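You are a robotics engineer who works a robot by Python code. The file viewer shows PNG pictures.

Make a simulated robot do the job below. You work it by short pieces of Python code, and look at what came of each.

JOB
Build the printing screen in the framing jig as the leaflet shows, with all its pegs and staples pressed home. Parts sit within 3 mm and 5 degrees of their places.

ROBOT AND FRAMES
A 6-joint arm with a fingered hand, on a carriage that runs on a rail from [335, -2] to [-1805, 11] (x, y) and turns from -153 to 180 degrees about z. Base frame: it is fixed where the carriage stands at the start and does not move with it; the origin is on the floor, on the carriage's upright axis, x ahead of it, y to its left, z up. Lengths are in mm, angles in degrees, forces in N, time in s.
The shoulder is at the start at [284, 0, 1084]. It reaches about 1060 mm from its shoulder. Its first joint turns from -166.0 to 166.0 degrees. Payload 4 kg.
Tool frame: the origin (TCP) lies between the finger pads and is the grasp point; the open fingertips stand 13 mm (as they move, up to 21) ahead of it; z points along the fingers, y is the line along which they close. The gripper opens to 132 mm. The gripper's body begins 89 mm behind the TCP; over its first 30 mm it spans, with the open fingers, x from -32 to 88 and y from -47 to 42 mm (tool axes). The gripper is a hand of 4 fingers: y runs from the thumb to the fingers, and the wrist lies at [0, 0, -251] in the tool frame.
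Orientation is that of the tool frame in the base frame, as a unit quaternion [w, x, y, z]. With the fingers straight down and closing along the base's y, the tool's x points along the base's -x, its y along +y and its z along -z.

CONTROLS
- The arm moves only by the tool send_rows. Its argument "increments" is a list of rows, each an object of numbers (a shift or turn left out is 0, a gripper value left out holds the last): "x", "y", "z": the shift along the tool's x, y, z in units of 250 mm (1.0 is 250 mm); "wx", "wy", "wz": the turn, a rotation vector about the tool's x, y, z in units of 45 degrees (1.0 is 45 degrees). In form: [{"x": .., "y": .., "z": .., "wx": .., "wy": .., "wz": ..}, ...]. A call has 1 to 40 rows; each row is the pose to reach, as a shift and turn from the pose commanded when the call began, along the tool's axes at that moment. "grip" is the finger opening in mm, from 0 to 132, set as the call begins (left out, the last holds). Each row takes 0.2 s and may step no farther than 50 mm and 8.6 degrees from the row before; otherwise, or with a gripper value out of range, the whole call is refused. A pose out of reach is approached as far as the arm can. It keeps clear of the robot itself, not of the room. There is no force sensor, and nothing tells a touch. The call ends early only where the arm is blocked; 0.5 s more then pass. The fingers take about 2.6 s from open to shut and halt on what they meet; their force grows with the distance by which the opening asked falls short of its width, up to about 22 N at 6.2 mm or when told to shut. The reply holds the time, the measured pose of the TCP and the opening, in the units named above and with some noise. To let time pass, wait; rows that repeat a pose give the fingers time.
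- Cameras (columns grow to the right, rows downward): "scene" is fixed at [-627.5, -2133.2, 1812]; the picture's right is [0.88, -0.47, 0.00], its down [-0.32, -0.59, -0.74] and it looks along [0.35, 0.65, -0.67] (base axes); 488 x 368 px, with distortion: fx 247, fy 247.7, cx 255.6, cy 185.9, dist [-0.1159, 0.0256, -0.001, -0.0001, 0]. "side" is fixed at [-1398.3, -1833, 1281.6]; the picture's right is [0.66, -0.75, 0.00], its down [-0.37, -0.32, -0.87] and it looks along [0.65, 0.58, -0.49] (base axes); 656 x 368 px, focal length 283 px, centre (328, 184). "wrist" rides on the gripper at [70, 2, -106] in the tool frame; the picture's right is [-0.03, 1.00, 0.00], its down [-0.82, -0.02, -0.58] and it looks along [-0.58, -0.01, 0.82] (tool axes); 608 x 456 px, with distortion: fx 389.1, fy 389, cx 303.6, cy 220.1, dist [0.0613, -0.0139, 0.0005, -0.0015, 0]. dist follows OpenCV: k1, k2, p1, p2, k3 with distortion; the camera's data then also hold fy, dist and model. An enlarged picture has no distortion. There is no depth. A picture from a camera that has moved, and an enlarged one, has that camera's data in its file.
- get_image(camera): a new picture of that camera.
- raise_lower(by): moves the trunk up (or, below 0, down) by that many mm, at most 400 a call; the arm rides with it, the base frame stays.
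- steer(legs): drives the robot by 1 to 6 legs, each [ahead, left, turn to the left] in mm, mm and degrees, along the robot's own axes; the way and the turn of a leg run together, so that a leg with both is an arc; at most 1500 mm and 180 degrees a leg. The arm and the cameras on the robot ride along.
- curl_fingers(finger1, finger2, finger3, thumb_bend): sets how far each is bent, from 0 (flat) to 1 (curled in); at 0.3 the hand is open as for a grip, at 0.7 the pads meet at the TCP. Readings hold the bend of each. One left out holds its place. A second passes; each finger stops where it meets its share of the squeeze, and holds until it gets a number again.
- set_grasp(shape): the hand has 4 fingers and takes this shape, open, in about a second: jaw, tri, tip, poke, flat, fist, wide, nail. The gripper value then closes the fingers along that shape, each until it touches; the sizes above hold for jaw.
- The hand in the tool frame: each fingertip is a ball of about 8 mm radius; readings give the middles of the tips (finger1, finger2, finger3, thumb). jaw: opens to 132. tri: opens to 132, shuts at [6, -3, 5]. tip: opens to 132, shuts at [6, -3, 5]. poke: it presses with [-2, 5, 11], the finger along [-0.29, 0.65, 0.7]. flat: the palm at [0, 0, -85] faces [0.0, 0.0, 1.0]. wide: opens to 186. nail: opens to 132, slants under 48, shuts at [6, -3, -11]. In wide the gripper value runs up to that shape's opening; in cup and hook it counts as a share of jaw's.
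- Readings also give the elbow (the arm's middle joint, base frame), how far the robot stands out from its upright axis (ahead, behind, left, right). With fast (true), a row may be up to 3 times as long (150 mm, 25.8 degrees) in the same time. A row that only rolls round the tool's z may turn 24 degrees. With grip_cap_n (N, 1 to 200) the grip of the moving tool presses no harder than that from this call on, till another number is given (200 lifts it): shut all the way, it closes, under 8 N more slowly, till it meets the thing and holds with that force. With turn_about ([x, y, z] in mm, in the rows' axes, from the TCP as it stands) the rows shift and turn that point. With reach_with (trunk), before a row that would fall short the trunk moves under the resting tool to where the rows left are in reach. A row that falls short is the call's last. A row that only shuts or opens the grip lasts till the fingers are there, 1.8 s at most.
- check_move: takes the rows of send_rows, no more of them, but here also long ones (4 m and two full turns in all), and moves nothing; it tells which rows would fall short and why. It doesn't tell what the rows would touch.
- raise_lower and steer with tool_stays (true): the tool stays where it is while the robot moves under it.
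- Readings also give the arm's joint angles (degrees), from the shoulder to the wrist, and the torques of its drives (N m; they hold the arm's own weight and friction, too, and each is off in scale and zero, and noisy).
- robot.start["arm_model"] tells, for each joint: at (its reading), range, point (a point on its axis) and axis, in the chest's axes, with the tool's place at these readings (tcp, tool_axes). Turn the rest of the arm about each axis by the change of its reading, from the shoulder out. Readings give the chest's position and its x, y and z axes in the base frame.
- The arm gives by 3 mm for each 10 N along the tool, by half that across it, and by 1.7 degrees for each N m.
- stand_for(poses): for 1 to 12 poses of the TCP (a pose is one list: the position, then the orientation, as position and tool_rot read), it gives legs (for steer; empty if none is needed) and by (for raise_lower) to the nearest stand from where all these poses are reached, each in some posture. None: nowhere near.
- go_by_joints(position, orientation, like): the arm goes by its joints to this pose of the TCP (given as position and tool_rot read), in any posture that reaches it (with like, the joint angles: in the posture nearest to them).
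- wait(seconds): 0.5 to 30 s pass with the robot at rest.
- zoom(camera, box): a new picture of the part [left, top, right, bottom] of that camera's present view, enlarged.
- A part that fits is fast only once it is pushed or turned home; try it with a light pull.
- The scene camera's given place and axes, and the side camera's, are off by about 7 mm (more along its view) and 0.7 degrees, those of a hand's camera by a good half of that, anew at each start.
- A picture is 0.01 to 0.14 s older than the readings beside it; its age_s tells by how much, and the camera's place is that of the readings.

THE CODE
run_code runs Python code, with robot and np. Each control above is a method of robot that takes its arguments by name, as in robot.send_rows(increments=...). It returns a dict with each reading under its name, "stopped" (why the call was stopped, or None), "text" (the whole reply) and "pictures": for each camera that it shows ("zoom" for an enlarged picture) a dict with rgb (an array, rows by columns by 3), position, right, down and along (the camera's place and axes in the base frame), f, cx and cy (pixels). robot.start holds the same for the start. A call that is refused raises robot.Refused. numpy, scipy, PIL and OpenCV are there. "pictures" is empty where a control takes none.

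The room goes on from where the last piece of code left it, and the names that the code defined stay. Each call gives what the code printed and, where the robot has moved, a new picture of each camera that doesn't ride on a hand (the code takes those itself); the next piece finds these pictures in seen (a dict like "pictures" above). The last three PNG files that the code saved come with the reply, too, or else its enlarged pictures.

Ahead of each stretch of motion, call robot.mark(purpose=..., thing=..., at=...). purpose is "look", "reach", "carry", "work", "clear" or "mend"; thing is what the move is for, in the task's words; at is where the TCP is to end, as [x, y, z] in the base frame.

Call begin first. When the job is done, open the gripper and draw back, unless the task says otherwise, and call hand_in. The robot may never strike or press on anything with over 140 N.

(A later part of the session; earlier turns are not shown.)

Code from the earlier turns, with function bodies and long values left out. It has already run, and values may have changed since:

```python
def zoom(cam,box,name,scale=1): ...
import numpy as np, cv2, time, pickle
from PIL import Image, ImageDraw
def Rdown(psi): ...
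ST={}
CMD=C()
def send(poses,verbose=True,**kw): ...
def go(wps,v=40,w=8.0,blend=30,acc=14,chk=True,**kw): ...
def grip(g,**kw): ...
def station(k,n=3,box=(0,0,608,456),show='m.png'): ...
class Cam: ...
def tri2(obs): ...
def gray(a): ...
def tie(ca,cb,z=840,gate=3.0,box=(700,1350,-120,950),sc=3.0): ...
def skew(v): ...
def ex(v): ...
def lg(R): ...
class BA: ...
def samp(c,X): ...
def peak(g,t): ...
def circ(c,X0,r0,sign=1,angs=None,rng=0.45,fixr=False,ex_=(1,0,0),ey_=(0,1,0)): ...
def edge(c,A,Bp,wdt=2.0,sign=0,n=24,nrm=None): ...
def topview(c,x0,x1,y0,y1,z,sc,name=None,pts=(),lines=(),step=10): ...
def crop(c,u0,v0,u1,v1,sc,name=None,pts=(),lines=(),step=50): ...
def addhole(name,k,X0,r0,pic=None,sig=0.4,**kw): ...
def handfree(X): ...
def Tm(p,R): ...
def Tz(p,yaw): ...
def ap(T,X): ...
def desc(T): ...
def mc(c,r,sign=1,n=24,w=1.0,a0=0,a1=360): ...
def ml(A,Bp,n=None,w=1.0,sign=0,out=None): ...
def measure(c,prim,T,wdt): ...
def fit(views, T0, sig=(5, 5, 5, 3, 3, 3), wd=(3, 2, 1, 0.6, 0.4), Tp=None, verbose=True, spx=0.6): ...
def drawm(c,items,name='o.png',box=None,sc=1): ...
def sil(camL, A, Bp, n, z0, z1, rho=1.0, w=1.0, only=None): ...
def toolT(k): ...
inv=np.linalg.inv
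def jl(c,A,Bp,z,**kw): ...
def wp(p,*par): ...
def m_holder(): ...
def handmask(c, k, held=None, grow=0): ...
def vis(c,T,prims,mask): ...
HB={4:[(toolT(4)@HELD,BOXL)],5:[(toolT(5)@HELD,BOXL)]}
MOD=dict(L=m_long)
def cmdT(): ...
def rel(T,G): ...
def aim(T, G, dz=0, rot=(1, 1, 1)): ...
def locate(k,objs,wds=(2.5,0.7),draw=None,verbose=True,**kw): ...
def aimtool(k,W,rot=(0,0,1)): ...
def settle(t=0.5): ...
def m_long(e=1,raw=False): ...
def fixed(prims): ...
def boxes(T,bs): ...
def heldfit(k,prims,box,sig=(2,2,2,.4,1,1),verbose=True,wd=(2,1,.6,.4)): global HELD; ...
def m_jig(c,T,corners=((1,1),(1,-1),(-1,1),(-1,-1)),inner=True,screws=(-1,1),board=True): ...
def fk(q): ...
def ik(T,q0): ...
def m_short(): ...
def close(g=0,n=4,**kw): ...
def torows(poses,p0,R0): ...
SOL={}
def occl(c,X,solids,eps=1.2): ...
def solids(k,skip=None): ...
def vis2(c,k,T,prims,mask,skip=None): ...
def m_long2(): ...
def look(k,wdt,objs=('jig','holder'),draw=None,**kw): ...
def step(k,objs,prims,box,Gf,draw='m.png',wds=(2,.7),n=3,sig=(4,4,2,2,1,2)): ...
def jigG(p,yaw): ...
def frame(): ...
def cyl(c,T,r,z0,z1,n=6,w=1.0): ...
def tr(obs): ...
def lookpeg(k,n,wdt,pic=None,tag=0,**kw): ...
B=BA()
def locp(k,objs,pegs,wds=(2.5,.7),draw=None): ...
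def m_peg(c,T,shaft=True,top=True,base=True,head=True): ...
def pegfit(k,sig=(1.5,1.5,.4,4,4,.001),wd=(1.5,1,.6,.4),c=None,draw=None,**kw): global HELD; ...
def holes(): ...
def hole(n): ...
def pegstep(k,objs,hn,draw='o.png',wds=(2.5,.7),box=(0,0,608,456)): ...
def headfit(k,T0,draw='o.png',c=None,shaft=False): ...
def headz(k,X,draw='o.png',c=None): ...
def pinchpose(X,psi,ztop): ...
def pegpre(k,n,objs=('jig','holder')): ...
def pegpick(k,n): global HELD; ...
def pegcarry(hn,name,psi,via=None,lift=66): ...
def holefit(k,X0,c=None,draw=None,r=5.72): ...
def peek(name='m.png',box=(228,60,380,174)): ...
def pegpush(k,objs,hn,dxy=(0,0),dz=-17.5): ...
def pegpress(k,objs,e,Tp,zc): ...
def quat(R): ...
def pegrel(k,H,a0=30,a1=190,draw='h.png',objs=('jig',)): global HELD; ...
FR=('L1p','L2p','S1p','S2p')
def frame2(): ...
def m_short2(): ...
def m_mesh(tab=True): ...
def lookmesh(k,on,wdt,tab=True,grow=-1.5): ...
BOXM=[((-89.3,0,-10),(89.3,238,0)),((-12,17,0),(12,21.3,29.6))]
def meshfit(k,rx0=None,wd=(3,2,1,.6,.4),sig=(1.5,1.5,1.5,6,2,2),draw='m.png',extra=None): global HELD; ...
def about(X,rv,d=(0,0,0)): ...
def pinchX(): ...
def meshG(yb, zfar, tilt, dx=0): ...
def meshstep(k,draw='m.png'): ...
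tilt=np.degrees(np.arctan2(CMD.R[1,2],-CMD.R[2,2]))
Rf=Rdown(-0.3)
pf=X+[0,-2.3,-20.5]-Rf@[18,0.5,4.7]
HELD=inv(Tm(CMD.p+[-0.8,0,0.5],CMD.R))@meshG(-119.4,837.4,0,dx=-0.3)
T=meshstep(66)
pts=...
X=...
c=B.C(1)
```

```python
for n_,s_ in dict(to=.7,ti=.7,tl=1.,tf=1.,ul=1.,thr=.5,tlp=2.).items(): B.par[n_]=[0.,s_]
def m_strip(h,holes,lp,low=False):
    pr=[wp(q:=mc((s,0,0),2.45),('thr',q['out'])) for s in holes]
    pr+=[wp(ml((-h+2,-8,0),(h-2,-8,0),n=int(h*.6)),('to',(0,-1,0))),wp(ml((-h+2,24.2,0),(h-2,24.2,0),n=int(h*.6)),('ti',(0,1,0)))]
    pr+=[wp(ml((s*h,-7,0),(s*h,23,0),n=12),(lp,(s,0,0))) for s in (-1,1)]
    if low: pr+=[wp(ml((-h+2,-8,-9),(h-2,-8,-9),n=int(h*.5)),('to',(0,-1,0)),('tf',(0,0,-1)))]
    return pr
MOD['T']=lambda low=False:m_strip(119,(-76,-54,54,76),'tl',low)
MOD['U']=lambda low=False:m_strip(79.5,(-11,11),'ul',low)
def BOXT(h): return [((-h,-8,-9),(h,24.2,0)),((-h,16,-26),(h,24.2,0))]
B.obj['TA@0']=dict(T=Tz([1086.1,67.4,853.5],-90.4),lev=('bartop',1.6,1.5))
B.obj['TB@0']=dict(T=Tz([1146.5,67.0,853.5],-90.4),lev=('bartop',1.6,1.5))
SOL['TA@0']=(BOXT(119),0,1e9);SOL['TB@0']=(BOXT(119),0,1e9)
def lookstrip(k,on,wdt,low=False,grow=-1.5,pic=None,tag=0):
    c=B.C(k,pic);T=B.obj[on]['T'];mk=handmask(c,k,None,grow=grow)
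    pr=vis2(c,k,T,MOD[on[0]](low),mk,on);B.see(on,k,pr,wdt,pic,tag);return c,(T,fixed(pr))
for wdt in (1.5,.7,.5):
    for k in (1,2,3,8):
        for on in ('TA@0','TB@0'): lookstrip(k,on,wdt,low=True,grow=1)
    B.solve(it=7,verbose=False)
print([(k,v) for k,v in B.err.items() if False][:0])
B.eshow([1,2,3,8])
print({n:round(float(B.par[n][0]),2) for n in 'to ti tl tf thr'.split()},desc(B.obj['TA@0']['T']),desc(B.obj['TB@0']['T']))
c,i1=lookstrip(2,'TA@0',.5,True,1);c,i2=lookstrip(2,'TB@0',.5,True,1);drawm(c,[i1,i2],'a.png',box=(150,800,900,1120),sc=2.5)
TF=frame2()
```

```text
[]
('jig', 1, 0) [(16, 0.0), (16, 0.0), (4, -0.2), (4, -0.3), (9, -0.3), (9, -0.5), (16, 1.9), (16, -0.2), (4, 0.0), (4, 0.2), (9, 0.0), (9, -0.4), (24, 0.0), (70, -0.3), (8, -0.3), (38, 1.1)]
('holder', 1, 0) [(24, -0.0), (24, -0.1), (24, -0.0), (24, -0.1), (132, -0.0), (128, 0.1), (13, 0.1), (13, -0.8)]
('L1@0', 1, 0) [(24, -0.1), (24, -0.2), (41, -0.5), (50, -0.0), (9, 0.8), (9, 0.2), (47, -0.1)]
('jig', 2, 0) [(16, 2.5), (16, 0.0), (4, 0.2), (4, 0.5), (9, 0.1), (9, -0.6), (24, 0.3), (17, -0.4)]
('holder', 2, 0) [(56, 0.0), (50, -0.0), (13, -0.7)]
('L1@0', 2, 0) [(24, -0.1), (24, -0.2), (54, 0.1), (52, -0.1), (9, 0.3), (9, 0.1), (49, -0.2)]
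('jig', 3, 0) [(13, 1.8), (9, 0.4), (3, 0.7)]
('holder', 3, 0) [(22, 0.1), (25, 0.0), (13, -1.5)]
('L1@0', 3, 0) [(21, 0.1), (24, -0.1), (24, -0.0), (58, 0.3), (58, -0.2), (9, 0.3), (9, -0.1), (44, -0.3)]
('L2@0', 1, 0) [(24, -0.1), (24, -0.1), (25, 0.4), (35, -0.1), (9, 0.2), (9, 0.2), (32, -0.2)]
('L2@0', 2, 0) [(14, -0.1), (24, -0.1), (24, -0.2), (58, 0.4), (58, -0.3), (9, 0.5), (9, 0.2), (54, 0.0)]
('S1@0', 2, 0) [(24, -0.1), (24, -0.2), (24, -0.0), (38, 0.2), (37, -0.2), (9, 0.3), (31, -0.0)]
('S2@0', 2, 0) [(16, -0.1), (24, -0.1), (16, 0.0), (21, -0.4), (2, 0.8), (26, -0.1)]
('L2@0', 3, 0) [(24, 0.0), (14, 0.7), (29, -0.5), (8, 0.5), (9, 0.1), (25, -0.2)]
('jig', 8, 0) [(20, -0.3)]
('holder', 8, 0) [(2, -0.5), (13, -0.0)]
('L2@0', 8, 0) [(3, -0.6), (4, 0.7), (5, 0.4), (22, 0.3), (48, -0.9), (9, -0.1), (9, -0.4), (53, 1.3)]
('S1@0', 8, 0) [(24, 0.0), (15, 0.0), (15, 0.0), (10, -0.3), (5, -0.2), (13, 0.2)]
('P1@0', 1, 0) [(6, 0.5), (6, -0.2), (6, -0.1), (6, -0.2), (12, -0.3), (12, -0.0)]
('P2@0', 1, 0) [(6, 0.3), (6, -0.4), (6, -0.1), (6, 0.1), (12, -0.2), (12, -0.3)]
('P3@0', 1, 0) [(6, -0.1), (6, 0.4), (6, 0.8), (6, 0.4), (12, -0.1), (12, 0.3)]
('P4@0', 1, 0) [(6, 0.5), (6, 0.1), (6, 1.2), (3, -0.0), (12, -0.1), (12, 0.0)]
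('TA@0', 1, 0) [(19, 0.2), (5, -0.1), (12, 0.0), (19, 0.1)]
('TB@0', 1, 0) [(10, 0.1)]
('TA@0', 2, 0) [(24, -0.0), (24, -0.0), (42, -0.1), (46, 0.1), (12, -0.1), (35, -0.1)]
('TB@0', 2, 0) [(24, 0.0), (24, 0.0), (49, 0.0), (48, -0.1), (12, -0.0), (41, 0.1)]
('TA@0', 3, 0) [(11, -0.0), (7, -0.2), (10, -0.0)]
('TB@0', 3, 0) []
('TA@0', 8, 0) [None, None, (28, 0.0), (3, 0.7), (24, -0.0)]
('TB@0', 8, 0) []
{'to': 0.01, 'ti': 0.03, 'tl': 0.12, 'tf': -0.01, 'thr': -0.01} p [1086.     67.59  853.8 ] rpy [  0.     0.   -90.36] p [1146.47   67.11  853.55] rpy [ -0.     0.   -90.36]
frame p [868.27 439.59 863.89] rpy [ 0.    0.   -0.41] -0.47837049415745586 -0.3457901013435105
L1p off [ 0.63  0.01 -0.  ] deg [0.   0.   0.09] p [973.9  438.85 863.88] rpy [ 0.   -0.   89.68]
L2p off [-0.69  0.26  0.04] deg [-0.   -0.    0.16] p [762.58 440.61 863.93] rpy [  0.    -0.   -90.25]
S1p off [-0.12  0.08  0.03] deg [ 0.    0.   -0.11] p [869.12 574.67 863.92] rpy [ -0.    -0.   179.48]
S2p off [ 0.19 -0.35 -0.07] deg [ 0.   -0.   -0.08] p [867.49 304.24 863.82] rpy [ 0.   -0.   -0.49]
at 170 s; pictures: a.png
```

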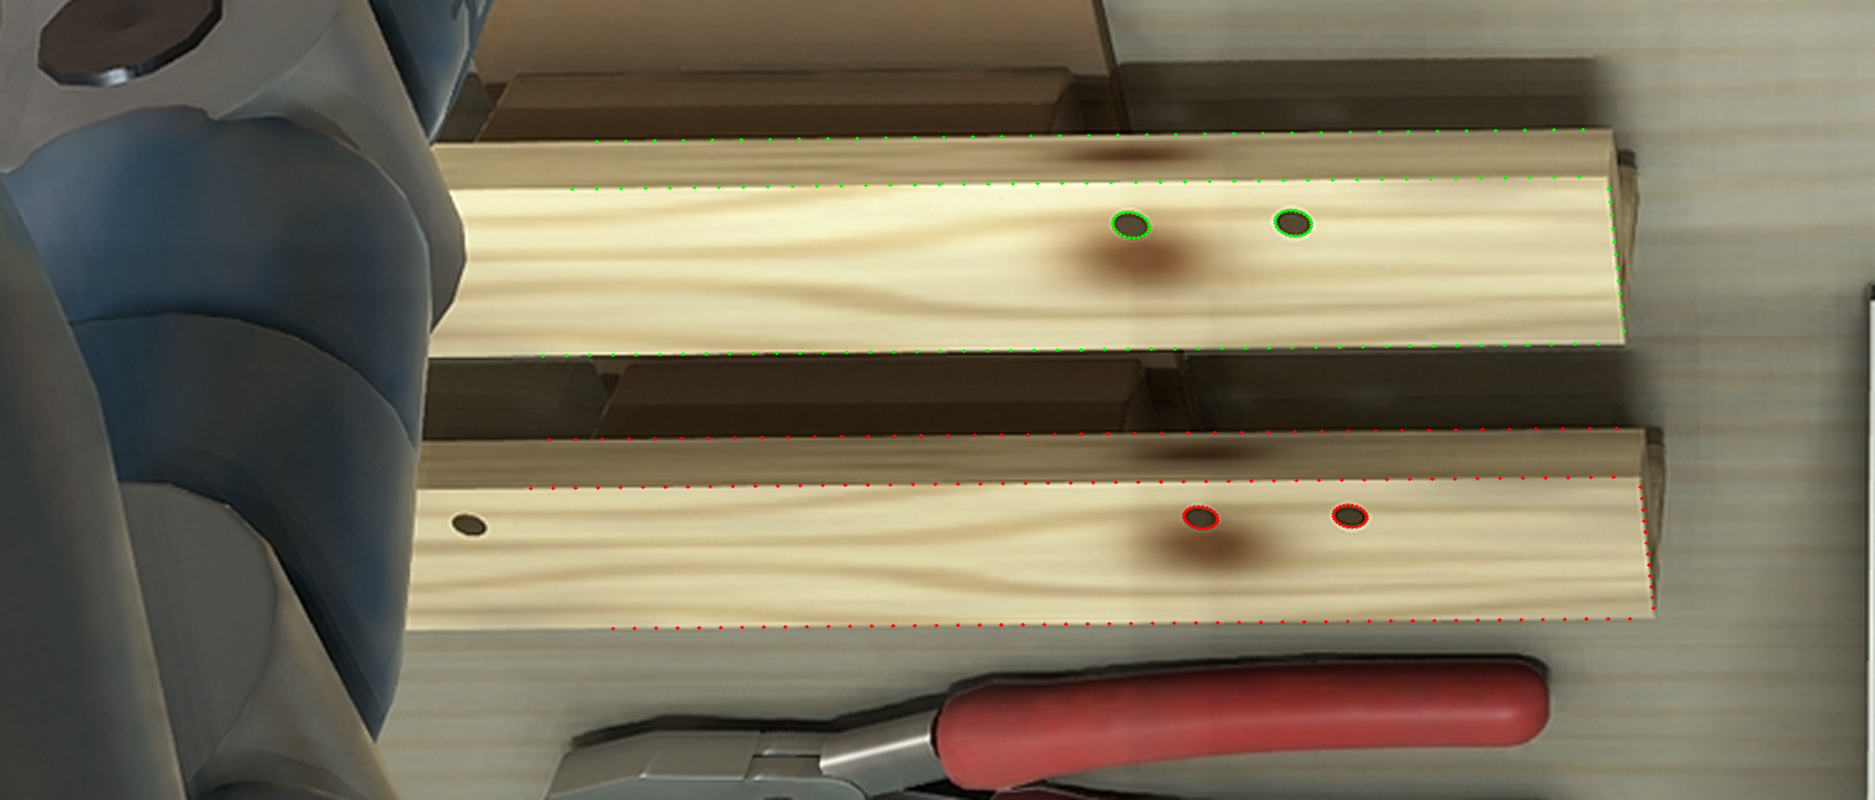

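```python
SOL['Mp']=(BOXM+[((-12,216.7,0),(12,221,29.6))],67,1e9)
def strippose(on,psi,d=2.5,off=0,along=0):
    T=B.obj[on]['T'];R=Rdown(psi);return ap(T,[along,8.1+off,-d+4.6]),R
robot.mark(purpose='clear',thing='mesh',at=list((CMD.p+[0,0,35]).round(1)))
p0=CMD.p.copy();R0=CMD.R.copy()
r=grip(7,verbose=False)
r=send([(p0+[0,0.3,dz],R0) for dz in (4,12,24)],verbose=False)
p,R=strippose('TA@0',-90.36,off=-0.8)
robot.mark(purpose='reach',thing='first long strip',at=list(p.round(1)))
r=go([(p0+[10,-12,62],R0),(p+[0,0,65],R),(p+[0,0,16],R)],v=[20,40,14],blend=25,grip=40)
s=station(67,show=None);B.add_station(67,s)
for wdt in (2.5,.7,.5):
    its=[lookstrip(67,on,wdt)[1] for on in ('TA@0','TB@0')];B.solve(it=7,verbose=False)
drawm(B.C(67),its,'m.png');B.show([67]);B.eshow([67])
print(desc(B.obj['TA@0']['T']),desc(B.obj['TB@0']['T']),desc(inv(toolT(67))@B.obj['TA@0']['T']@Tz([0,8.1,0],0)))
pz=zoom('scene',[243,62,283,90],'b.png',scale=2)
```

```text
t 176.4 cmd [1093.3   67.5  871.9] yaw -90.36 | dp [-2.1  1.6 -0.1] dr [-0.   -0.32 -0.29] | w 40.7 stopped None chest [456.3, 192.4, 1085.2] 
   tips [[18.5, 27.6, 5.3], [-17.6, 26.4, 4.0], [-17.5, -27.9, 5.6], [18.0, -27.3, 4.5]] 
   q [54.3, 47.4, 0.0, 84.1, 0.1, 48.3, -10.6] tau [-0.53, -27.17, -0.05, -7.14, -0.04, 0.02, 0.05]
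cam in cmd tool [  69.46   -0.14 -106.6 ] [-0.33  0.09  0.28]
67 -rep [ 0.55  0.45 -0.01] [ 0.   -0.02 -0.01] -read [ 1.3  -1.16  0.37]  tool-cmd [-0.8   0.39  0.27] [ 0.09 -0.35 -0.29]
('TA@0', 67, 0) [(19, -0.2), (24, 0.0), (24, 0.0), (53, 0.0), (43, -0.1), (12, 0.1)]
('TB@0', 67, 0) [(11, 0.1), (27, 0.0), (14, -0.0), (11, -0.0)]
p [1085.78   67.67  853.89] rpy [  0.     0.   -90.37] p [1145.86   67.28  853.91] rpy [  0.     0.   -90.39] p [-0.33  1.27 18.28] rpy [179.66   0.09 179.72]
at 176 s; pictures: scene, side, m.png, b.png
```

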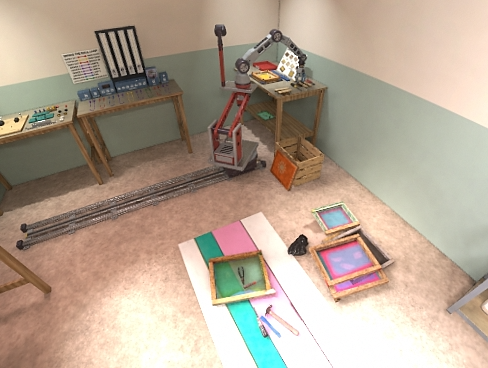

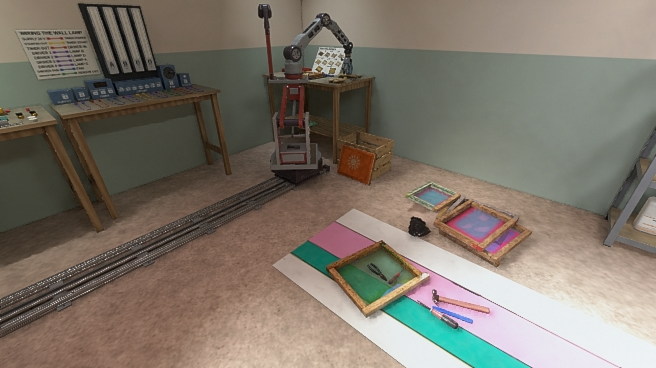

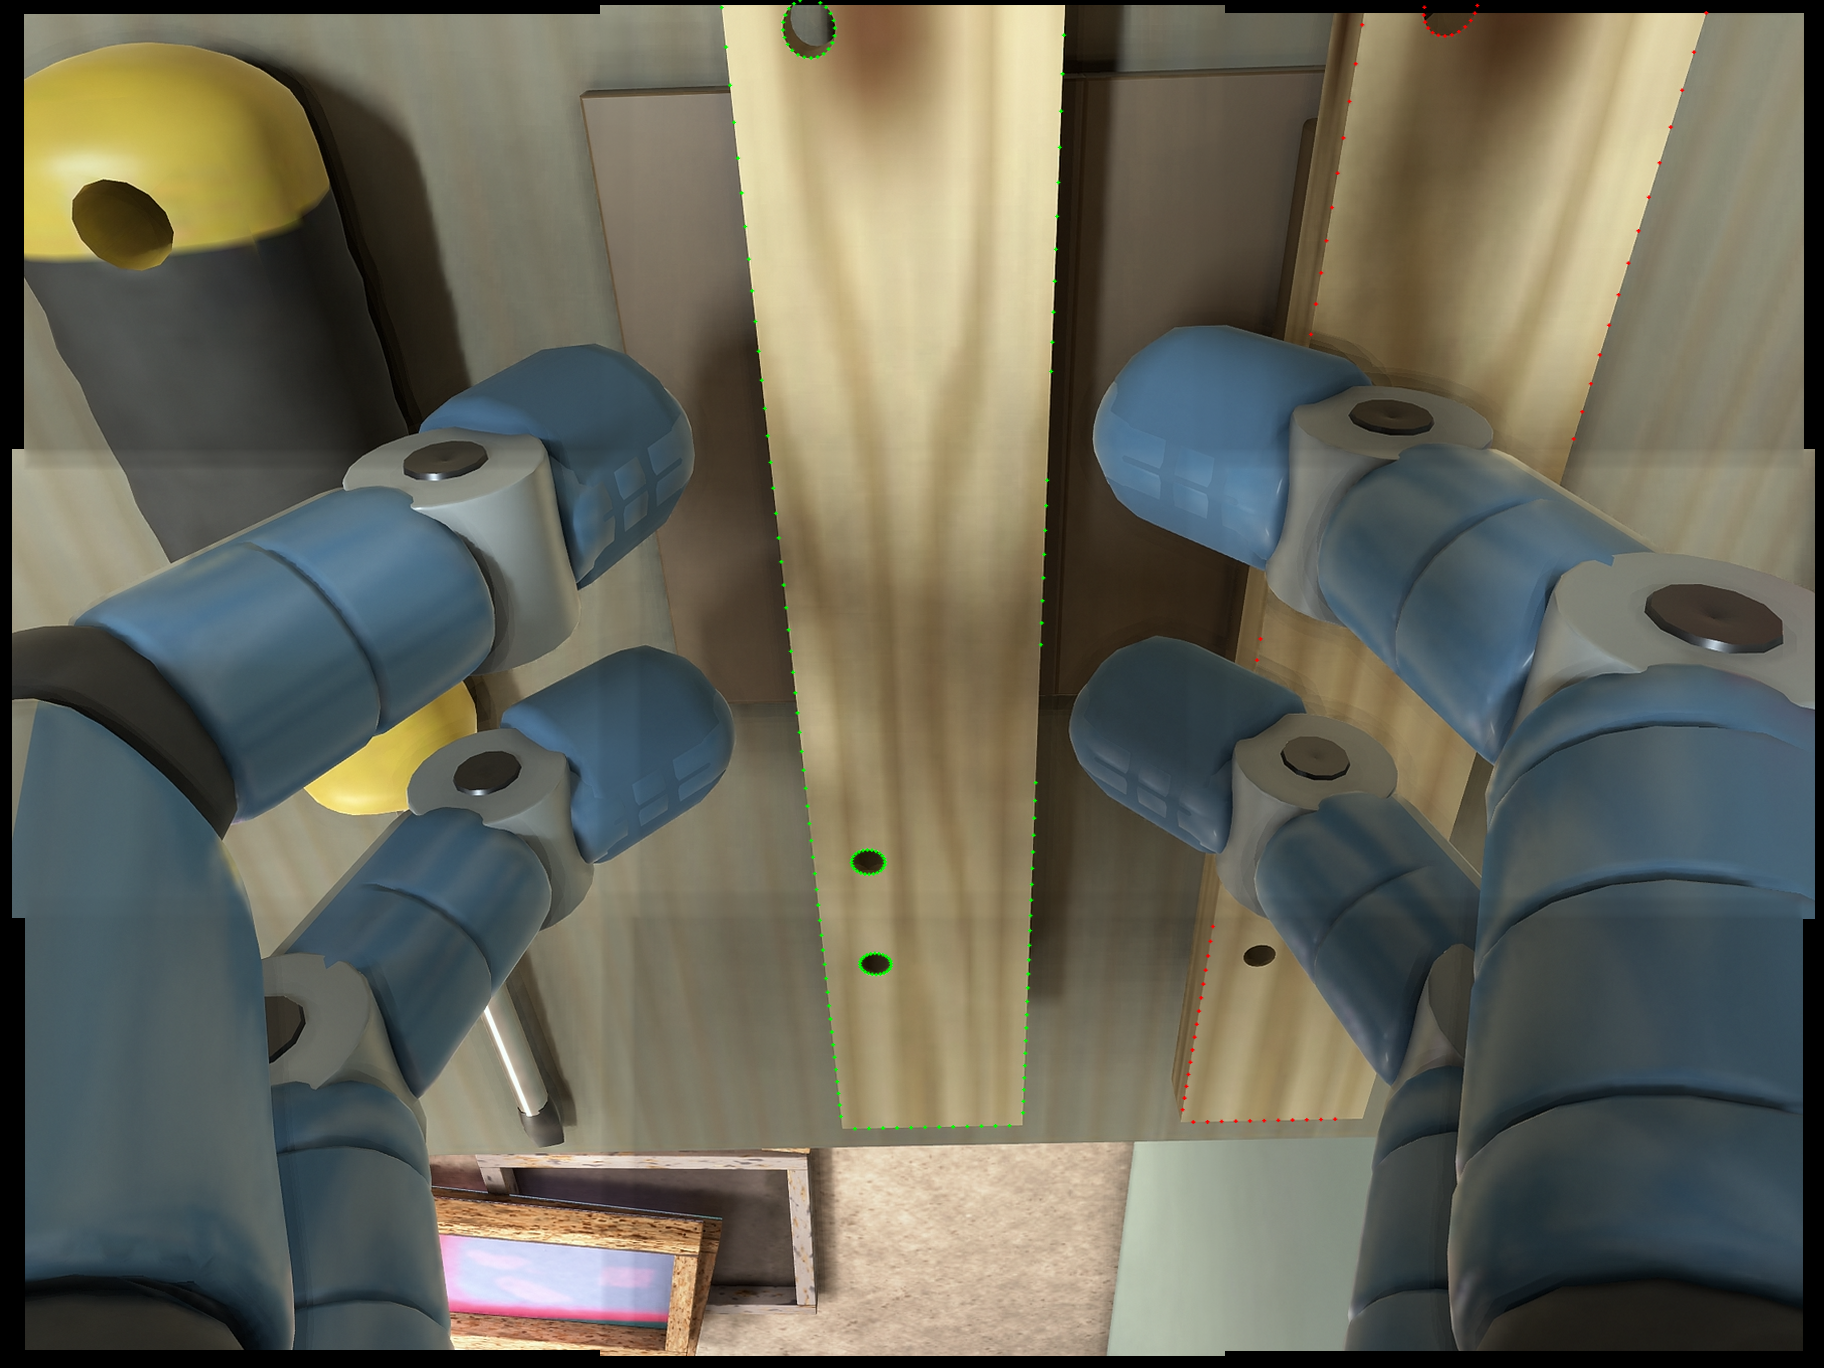

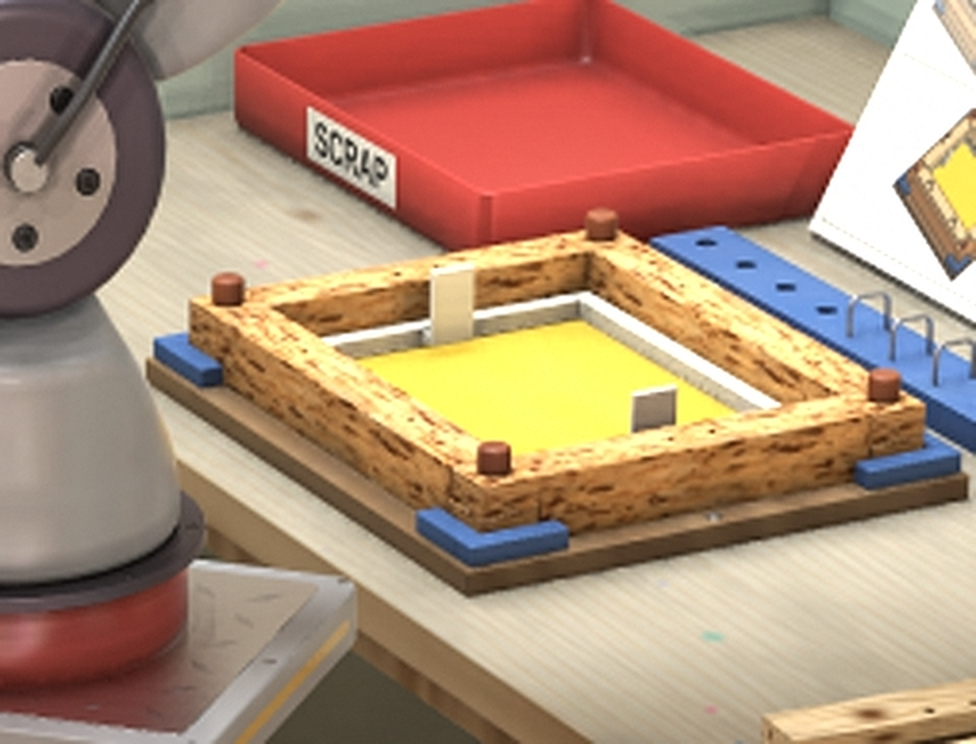

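```python
def strippre(k,ons,draw='m.png'):
    s=station(k,show=None);B.add_station(k,s)
    for wdt in (2,.7,.5):
        its=[lookstrip(k,on,wdt)[1] for on in ons];B.solve(it=7,verbose=False)
    if draw: drawm(B.C(k),its,draw)
    B.show([k]);B.eshow([k])
    print([desc(B.obj[on]['T']) for on in ons],'\nin tool',desc(inv(toolT(k))@B.obj[ons[0]]['T']@Tz([0,8.1,0],0)))
r=go([(CMD.p+[0.3,0,-16.3],CMD.R)],v=7)
strippre(68,('TA@0','TB@0'))
```

```text
t 177.4 cmd [1093.6   67.5  855.6] yaw -90.36 | dp [-2.9  0.6  0.3] dr [ 0.08 -0.24 -0.29] | w 40.7 stopped None chest [456.4, 192.4, 1085.1] 
   tips [[18.5, 27.6, 5.3], [-17.6, 26.4, 4.0], [-17.5, -27.9, 5.6], [18.0, -27.3, 4.5]] 
   q [54.3, 48.6, 0.0, 84.3, 0.1, 46.8, -10.6] tau [-1.04, -27.33, 0.17, -7.25, 0.0, 0.02, 0.09]
cam in cmd tool [  69.46    0.16 -107.4 ] [-0.25  0.1   0.23]
68 -rep [-0.4   0.23 -0.2 ] [ 0.01 -0.03 -0.03] -read [ 1.36 -0.34  0.55]  tool-cmd [-1.54  0.22  0.85] [ 0.12 -0.27 -0.26]
('TA@0', 68, 0) [(24, -0.1), (24, -0.0), (24, 0.1), (52, 0.1), (41, -0.1), (12, -0.1)]
('TB@0', 68, 0) [(15, -0.0), (15, 0.1), (28, -0.0), (12, -0.2), (7, -0.2)]
['p [1085.73   67.66  853.92] rpy [  0.     0.   -90.36]', 'p [1145.79   67.28  853.9 ] rpy [ -0.     0.   -90.38]'] 
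in tool p [-0.13  1.76  2.54] rpy [179.73   0.12 179.74]
at 177 s; pictures: scene, side, m.png
```

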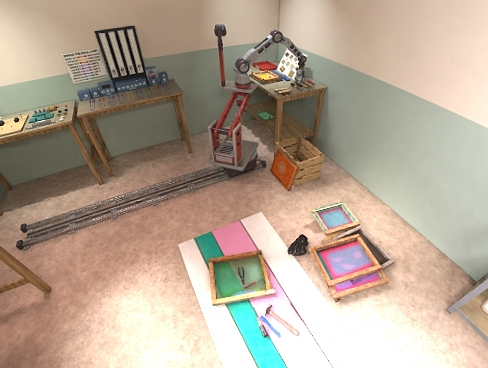

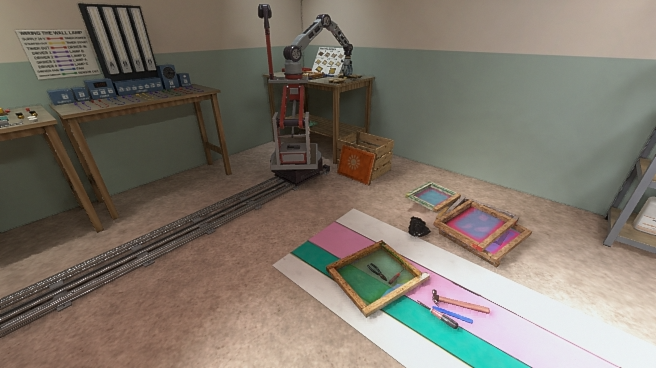

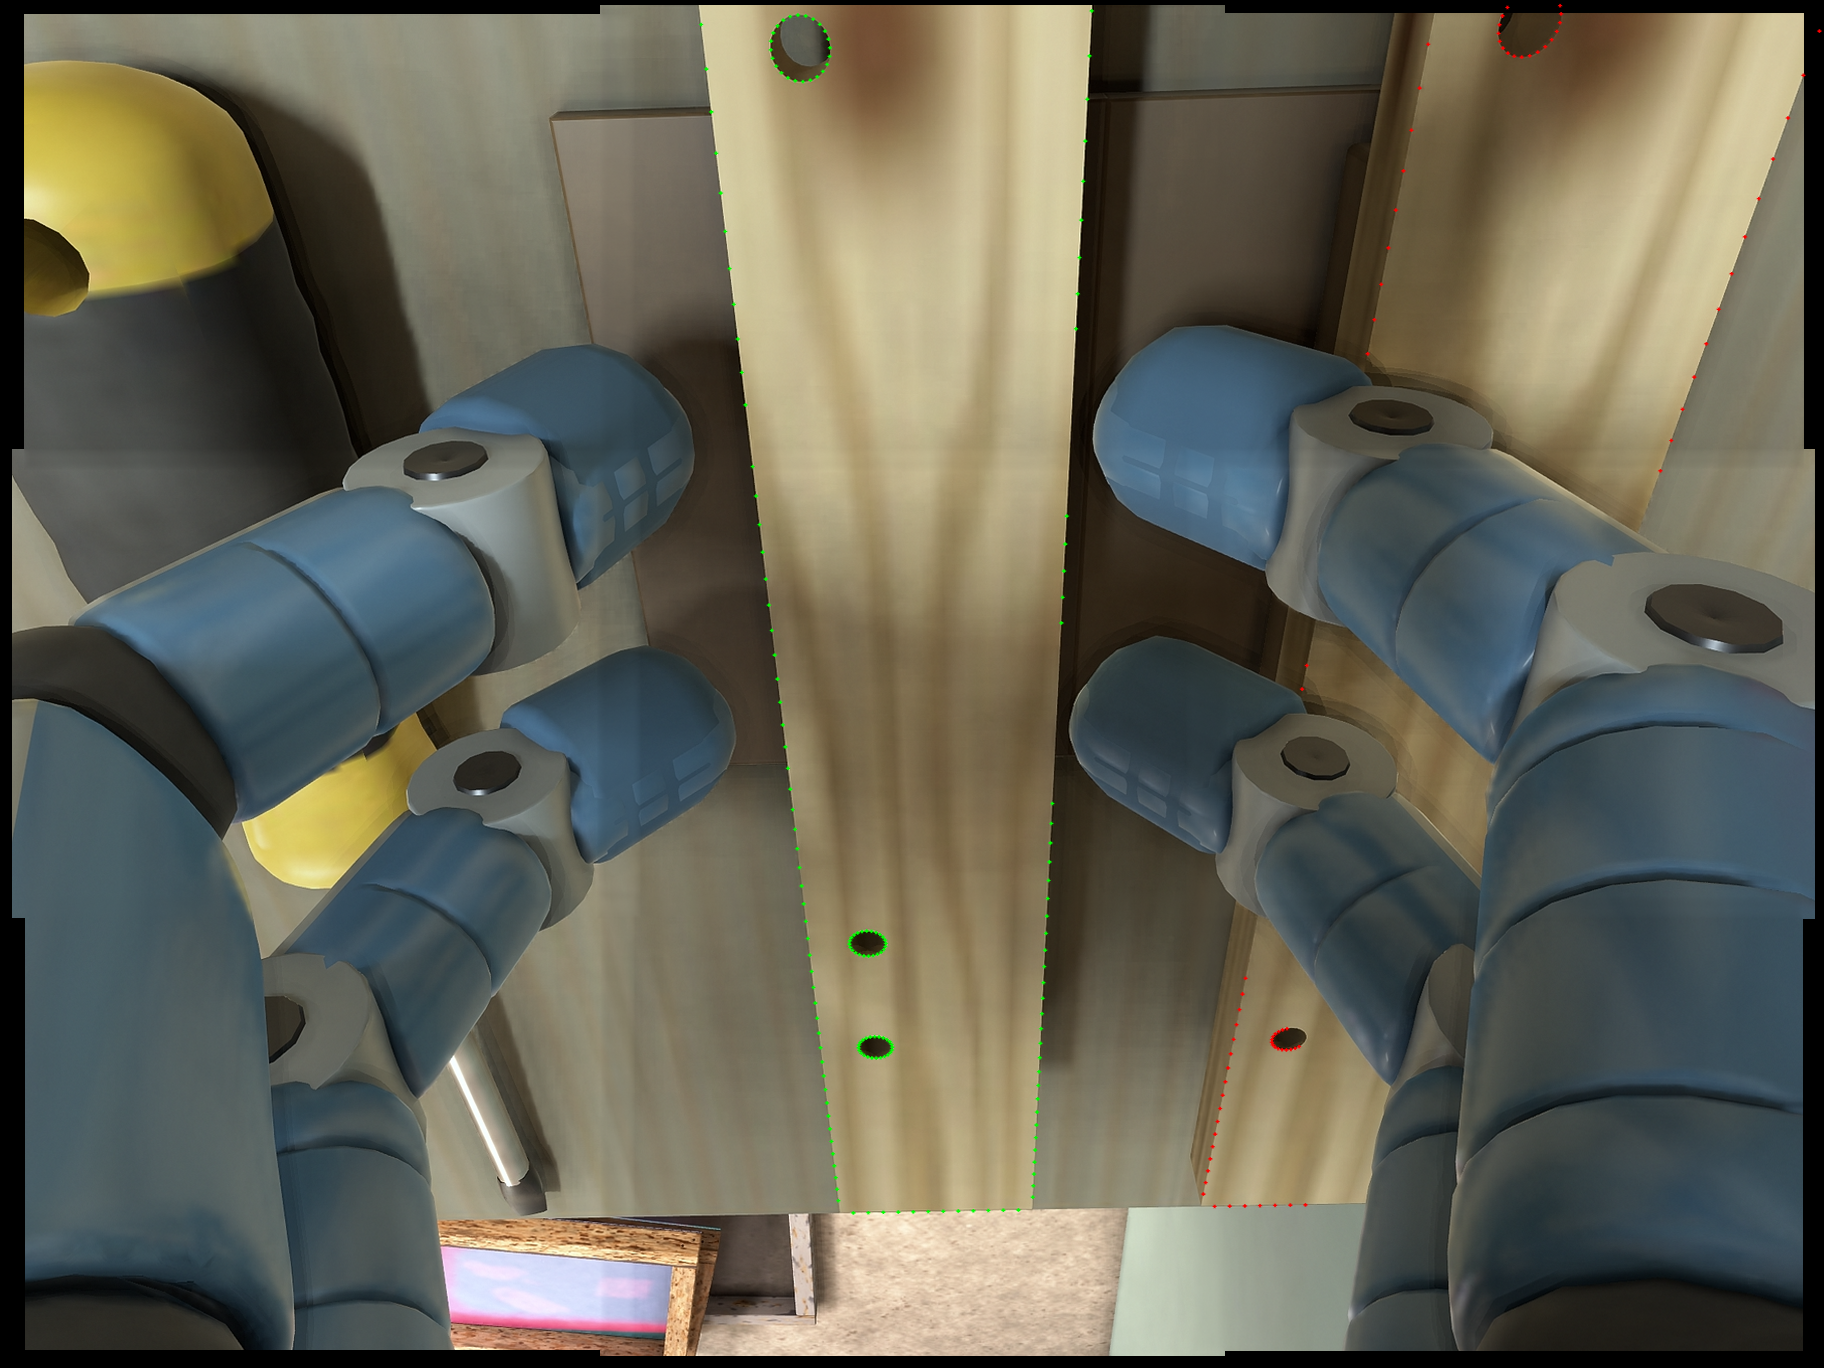

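```python
def stripheld(k,on,draw=None,sig=(1.5,1.5,1,3,.7,1),wd=(2,1,.6,.4),verbose=2):
    global HELD
    c=B.C(k);T0=toolT(k)@HELD;mk=handmask(c,k,None,grow=-3)
    pr=vis(c,T0,fixed(MOD[on[0]]()),mk)
    O=Tz([0,8.1,0],0);pr=[dict(p,X=p['X']-O[:3,3]) for p in pr]
    T=fit([(c,pr)],T0@O,sig=sig,wd=wd,verbose=verbose)
    if draw: drawm(c,[(T,pr)],draw)
    T=T@inv(O);HELD=inv(toolT(k))@T;HB[k]=boxes(T,BOXT(119.1 if on[0]=='T' else 79.5));return T
def strippick(k,on,cap=14):
    global HELD
    r=close(0,n=4,grip_cap_n=cap)
    s=station(k,show=None);B.add_station(k,s)
    B.cam[k]['p']=B.cam[k-1]['p'].copy();B.cam[k]['R']=B.cam[k-1]['R'].copy()
    SOL[on]=(SOL[on][0],SOL[on][1],k-1);HELD=inv(toolT(k))@B.obj[on]['T']
    T=stripheld(k,on,draw='m.png');print(desc(T),'held',desc(HELD@Tz([0,8.1,0],0)));B.cam.pop(k);return T
T=strippick(69,'TA@0')
```

```text
t 178.8 cmd [1093.6   67.5  855.6] yaw -90.36 | dp [-3.   0.7  0.3] dr [-0.   -0.32 -0.29] | w 29.0 stopped None chest [456.4, 192.4, 1085.1] 
   tips [[18.6, 19.6, 4.7], [-17.4, 20.0, 3.8], [-17.8, -20.5, 4.7], [17.4, -22.1, 4.9]] 
   q [54.3, 48.6, 0.0, 84.4, 0.1, 46.8, -10.6] tau [-0.64, -27.44, 0.1, -7.67, -0.01, 0.09, 0.08]
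cam in cmd tool [  69.46    0.16 -107.4 ] [-0.24  0.1   0.24]
p [1092.24   67.77  854.91] rpy [  0.47   0.01 -89.66] | n 126 med px 0.51 inl 0.86 sd [0.04 0.09 0.17 0.08 0.32 0.03]
   per prim [(5, 0.9), (24, 0.1), (24, 0.0), (28, 0.2), (33, 0.2), (12, -0.1)]
p [1084.14   67.72  854.84] rpy [  0.47   0.01 -89.66] held p [0.01 0.18 1.54] rpy [-179.8     0.11  179.04]
at 179 s; pictures: scene, side, m.png
```

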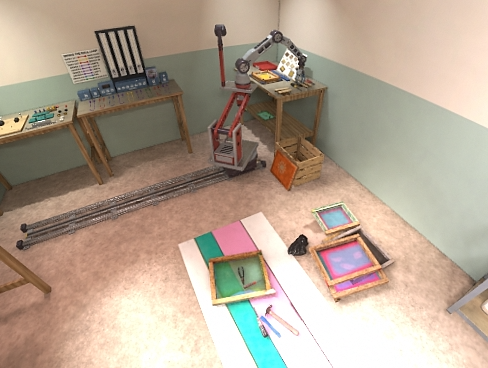

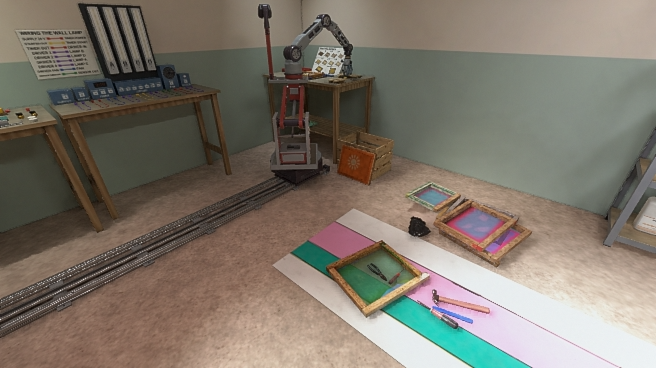

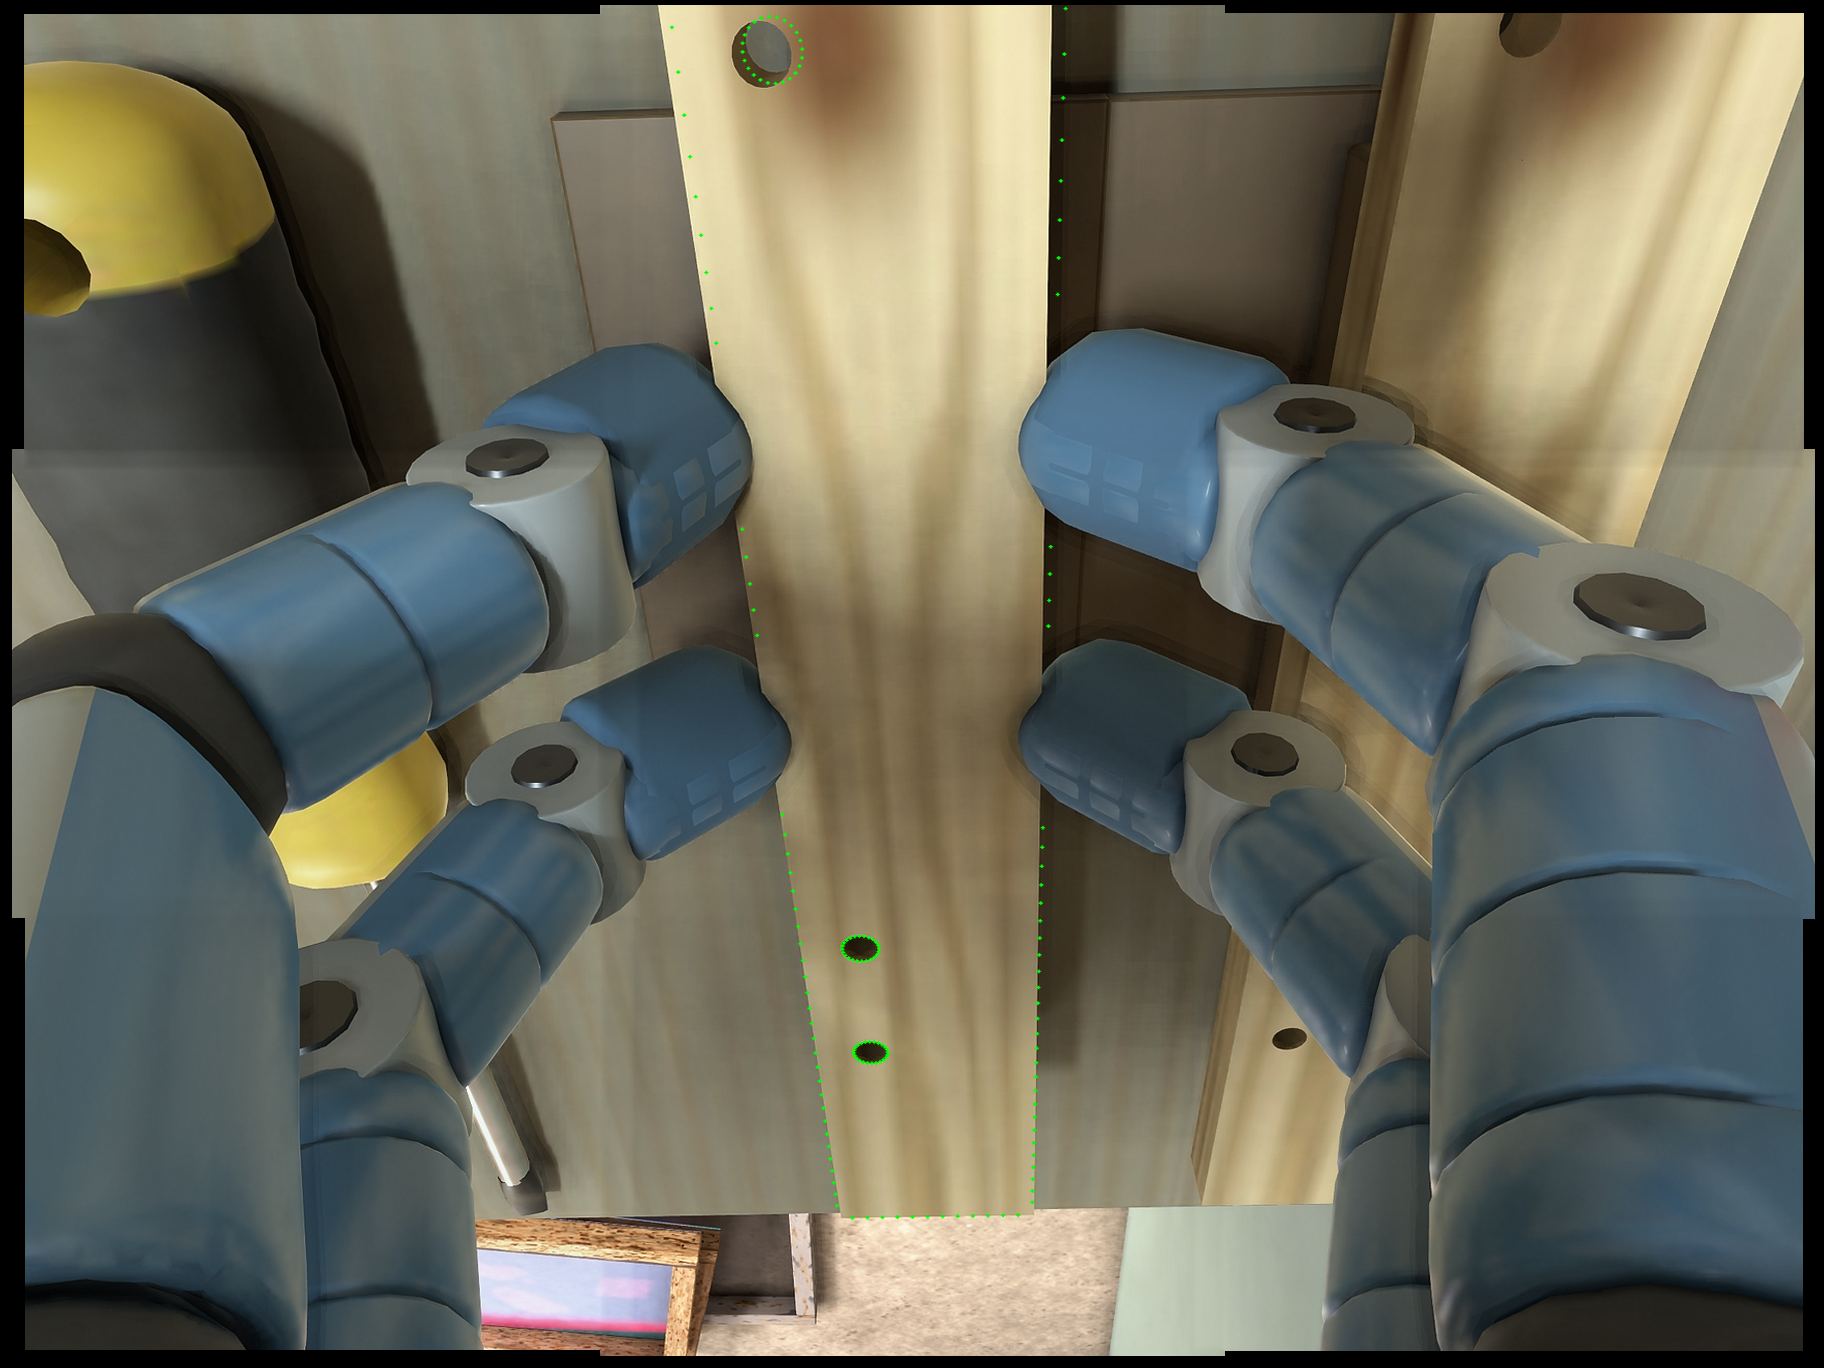

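```python
B.add_station(69,ST[69]['pic'] if 'pic' in ST[69] else ST[69]) if False else None
print(type(ST[69]),list(ST[69].keys()) if isinstance(ST[69],dict) else '')
def stripG(bar,dz=0,dy=0,dx=0): return B.obj[bar]['T']@Tz([dx,dy,9+dz],0)
def stripstep(k,on,bar,draw='m.png',objs=None,wds=(2.5,1.2,.7)):
    s=station(k,show=None);B.add_station(k,s)
    stripheld(k,on,wd=(3,2,1,.6,.4),verbose=False)
    locate(k,objs or FR+('holder',),wds=wds,draw='a.png')
    T=stripheld(k,on,draw=draw);G=stripG(bar);print(rel(T,G),'held',desc(HELD@Tz([0,8.1,0],0)));return T,G
HELD=HELD@Tz([0,8.1,0],0)@Tz([0,-0.3,0],0.35)@Tz([0,-8.1,0],0)
G=stripG('L2p',dz=22,dy=1.5);W=G@inv(HELD);p1,R1=W[:3,3],W[:3,:3]
print(desc(W))
robot.mark(purpose='carry',thing='first long strip',at=list((p1-[0,0,22]).round(1)))
r=go([(CMD.p+[0,0,72],CMD.R),(p1+[0,0,30],R1),(p1,R1)],v=[16,38,10],blend=22)
T,G=stripstep(70,'T','L2p')
```

```text
<class 'dict'> ['rgb', 'position', 'right', 'down', 'along', 'f', 'cx', 'cy', 'base', 'cmd', 'read']
p [772.28 440.61 896.47] rpy [-179.8    -0.1    88.42]
t 183.5 cmd [772.3 440.6 896.5] yaw -91.58 | dp [-0.7  0.7  1.5] dr [ 0.06 -0.04 -0.04] | w 29.0 stopped None chest [456.3, 192.4, 1085.2] 
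   tips [[18.6, 19.6, 4.7], [-17.4, 20.0, 3.8], [-17.8, -20.5, 4.7], [17.4, -22.1, 4.9]] 
   q [5.1, 21.4, 0.0, 131.1, 0.4, 27.6, 39.3] tau [-1.45, -16.13, -0.01, -5.05, 0.09, 0.0, 0.13]
cam in cmd tool [  69.56    1.13 -108.41] [-0.04 -0.02 -0.08]
mount [1.95 2.47 1.92] [ 0.81 -0.19 -0.07]
70 -rep [-1.38  0.48 -0.06] [0.01 0.03 0.  ] -read [-0.95 -0.38  0.64]  tool-cmd [-1.62  0.32  2.17] [-0.01 -0.01  0.08]
('L1p', 70, 0) []
('L2p', 70, 0) [(36, 0.1)]
('S1p', 70, 0) []
('S2p', 70, 0) [(17, 0.1), (13, -0.3), (9, 0.8)]
('holder', 70, 0) []
p [770.45 440.77 896.63] rpy [ -0.17  -0.26 -90.17] | n 163 med px 0.11 inl 0.97 sd [0.02 0.03 0.09 0.05 0.29 0.01]
   per prim [(24, -0.1), (24, 0.0), (24, 0.1), (39, 0.1), (40, -0.1), (12, 0.1)]
off [-0.43  0.22 23.85] deg [-0.26  0.17  0.08] held p [-0.16 -0.2   2.  ] rpy [-179.99    0.35  178.67]
at 183 s; pictures: scene, side, a.png, m.png
```

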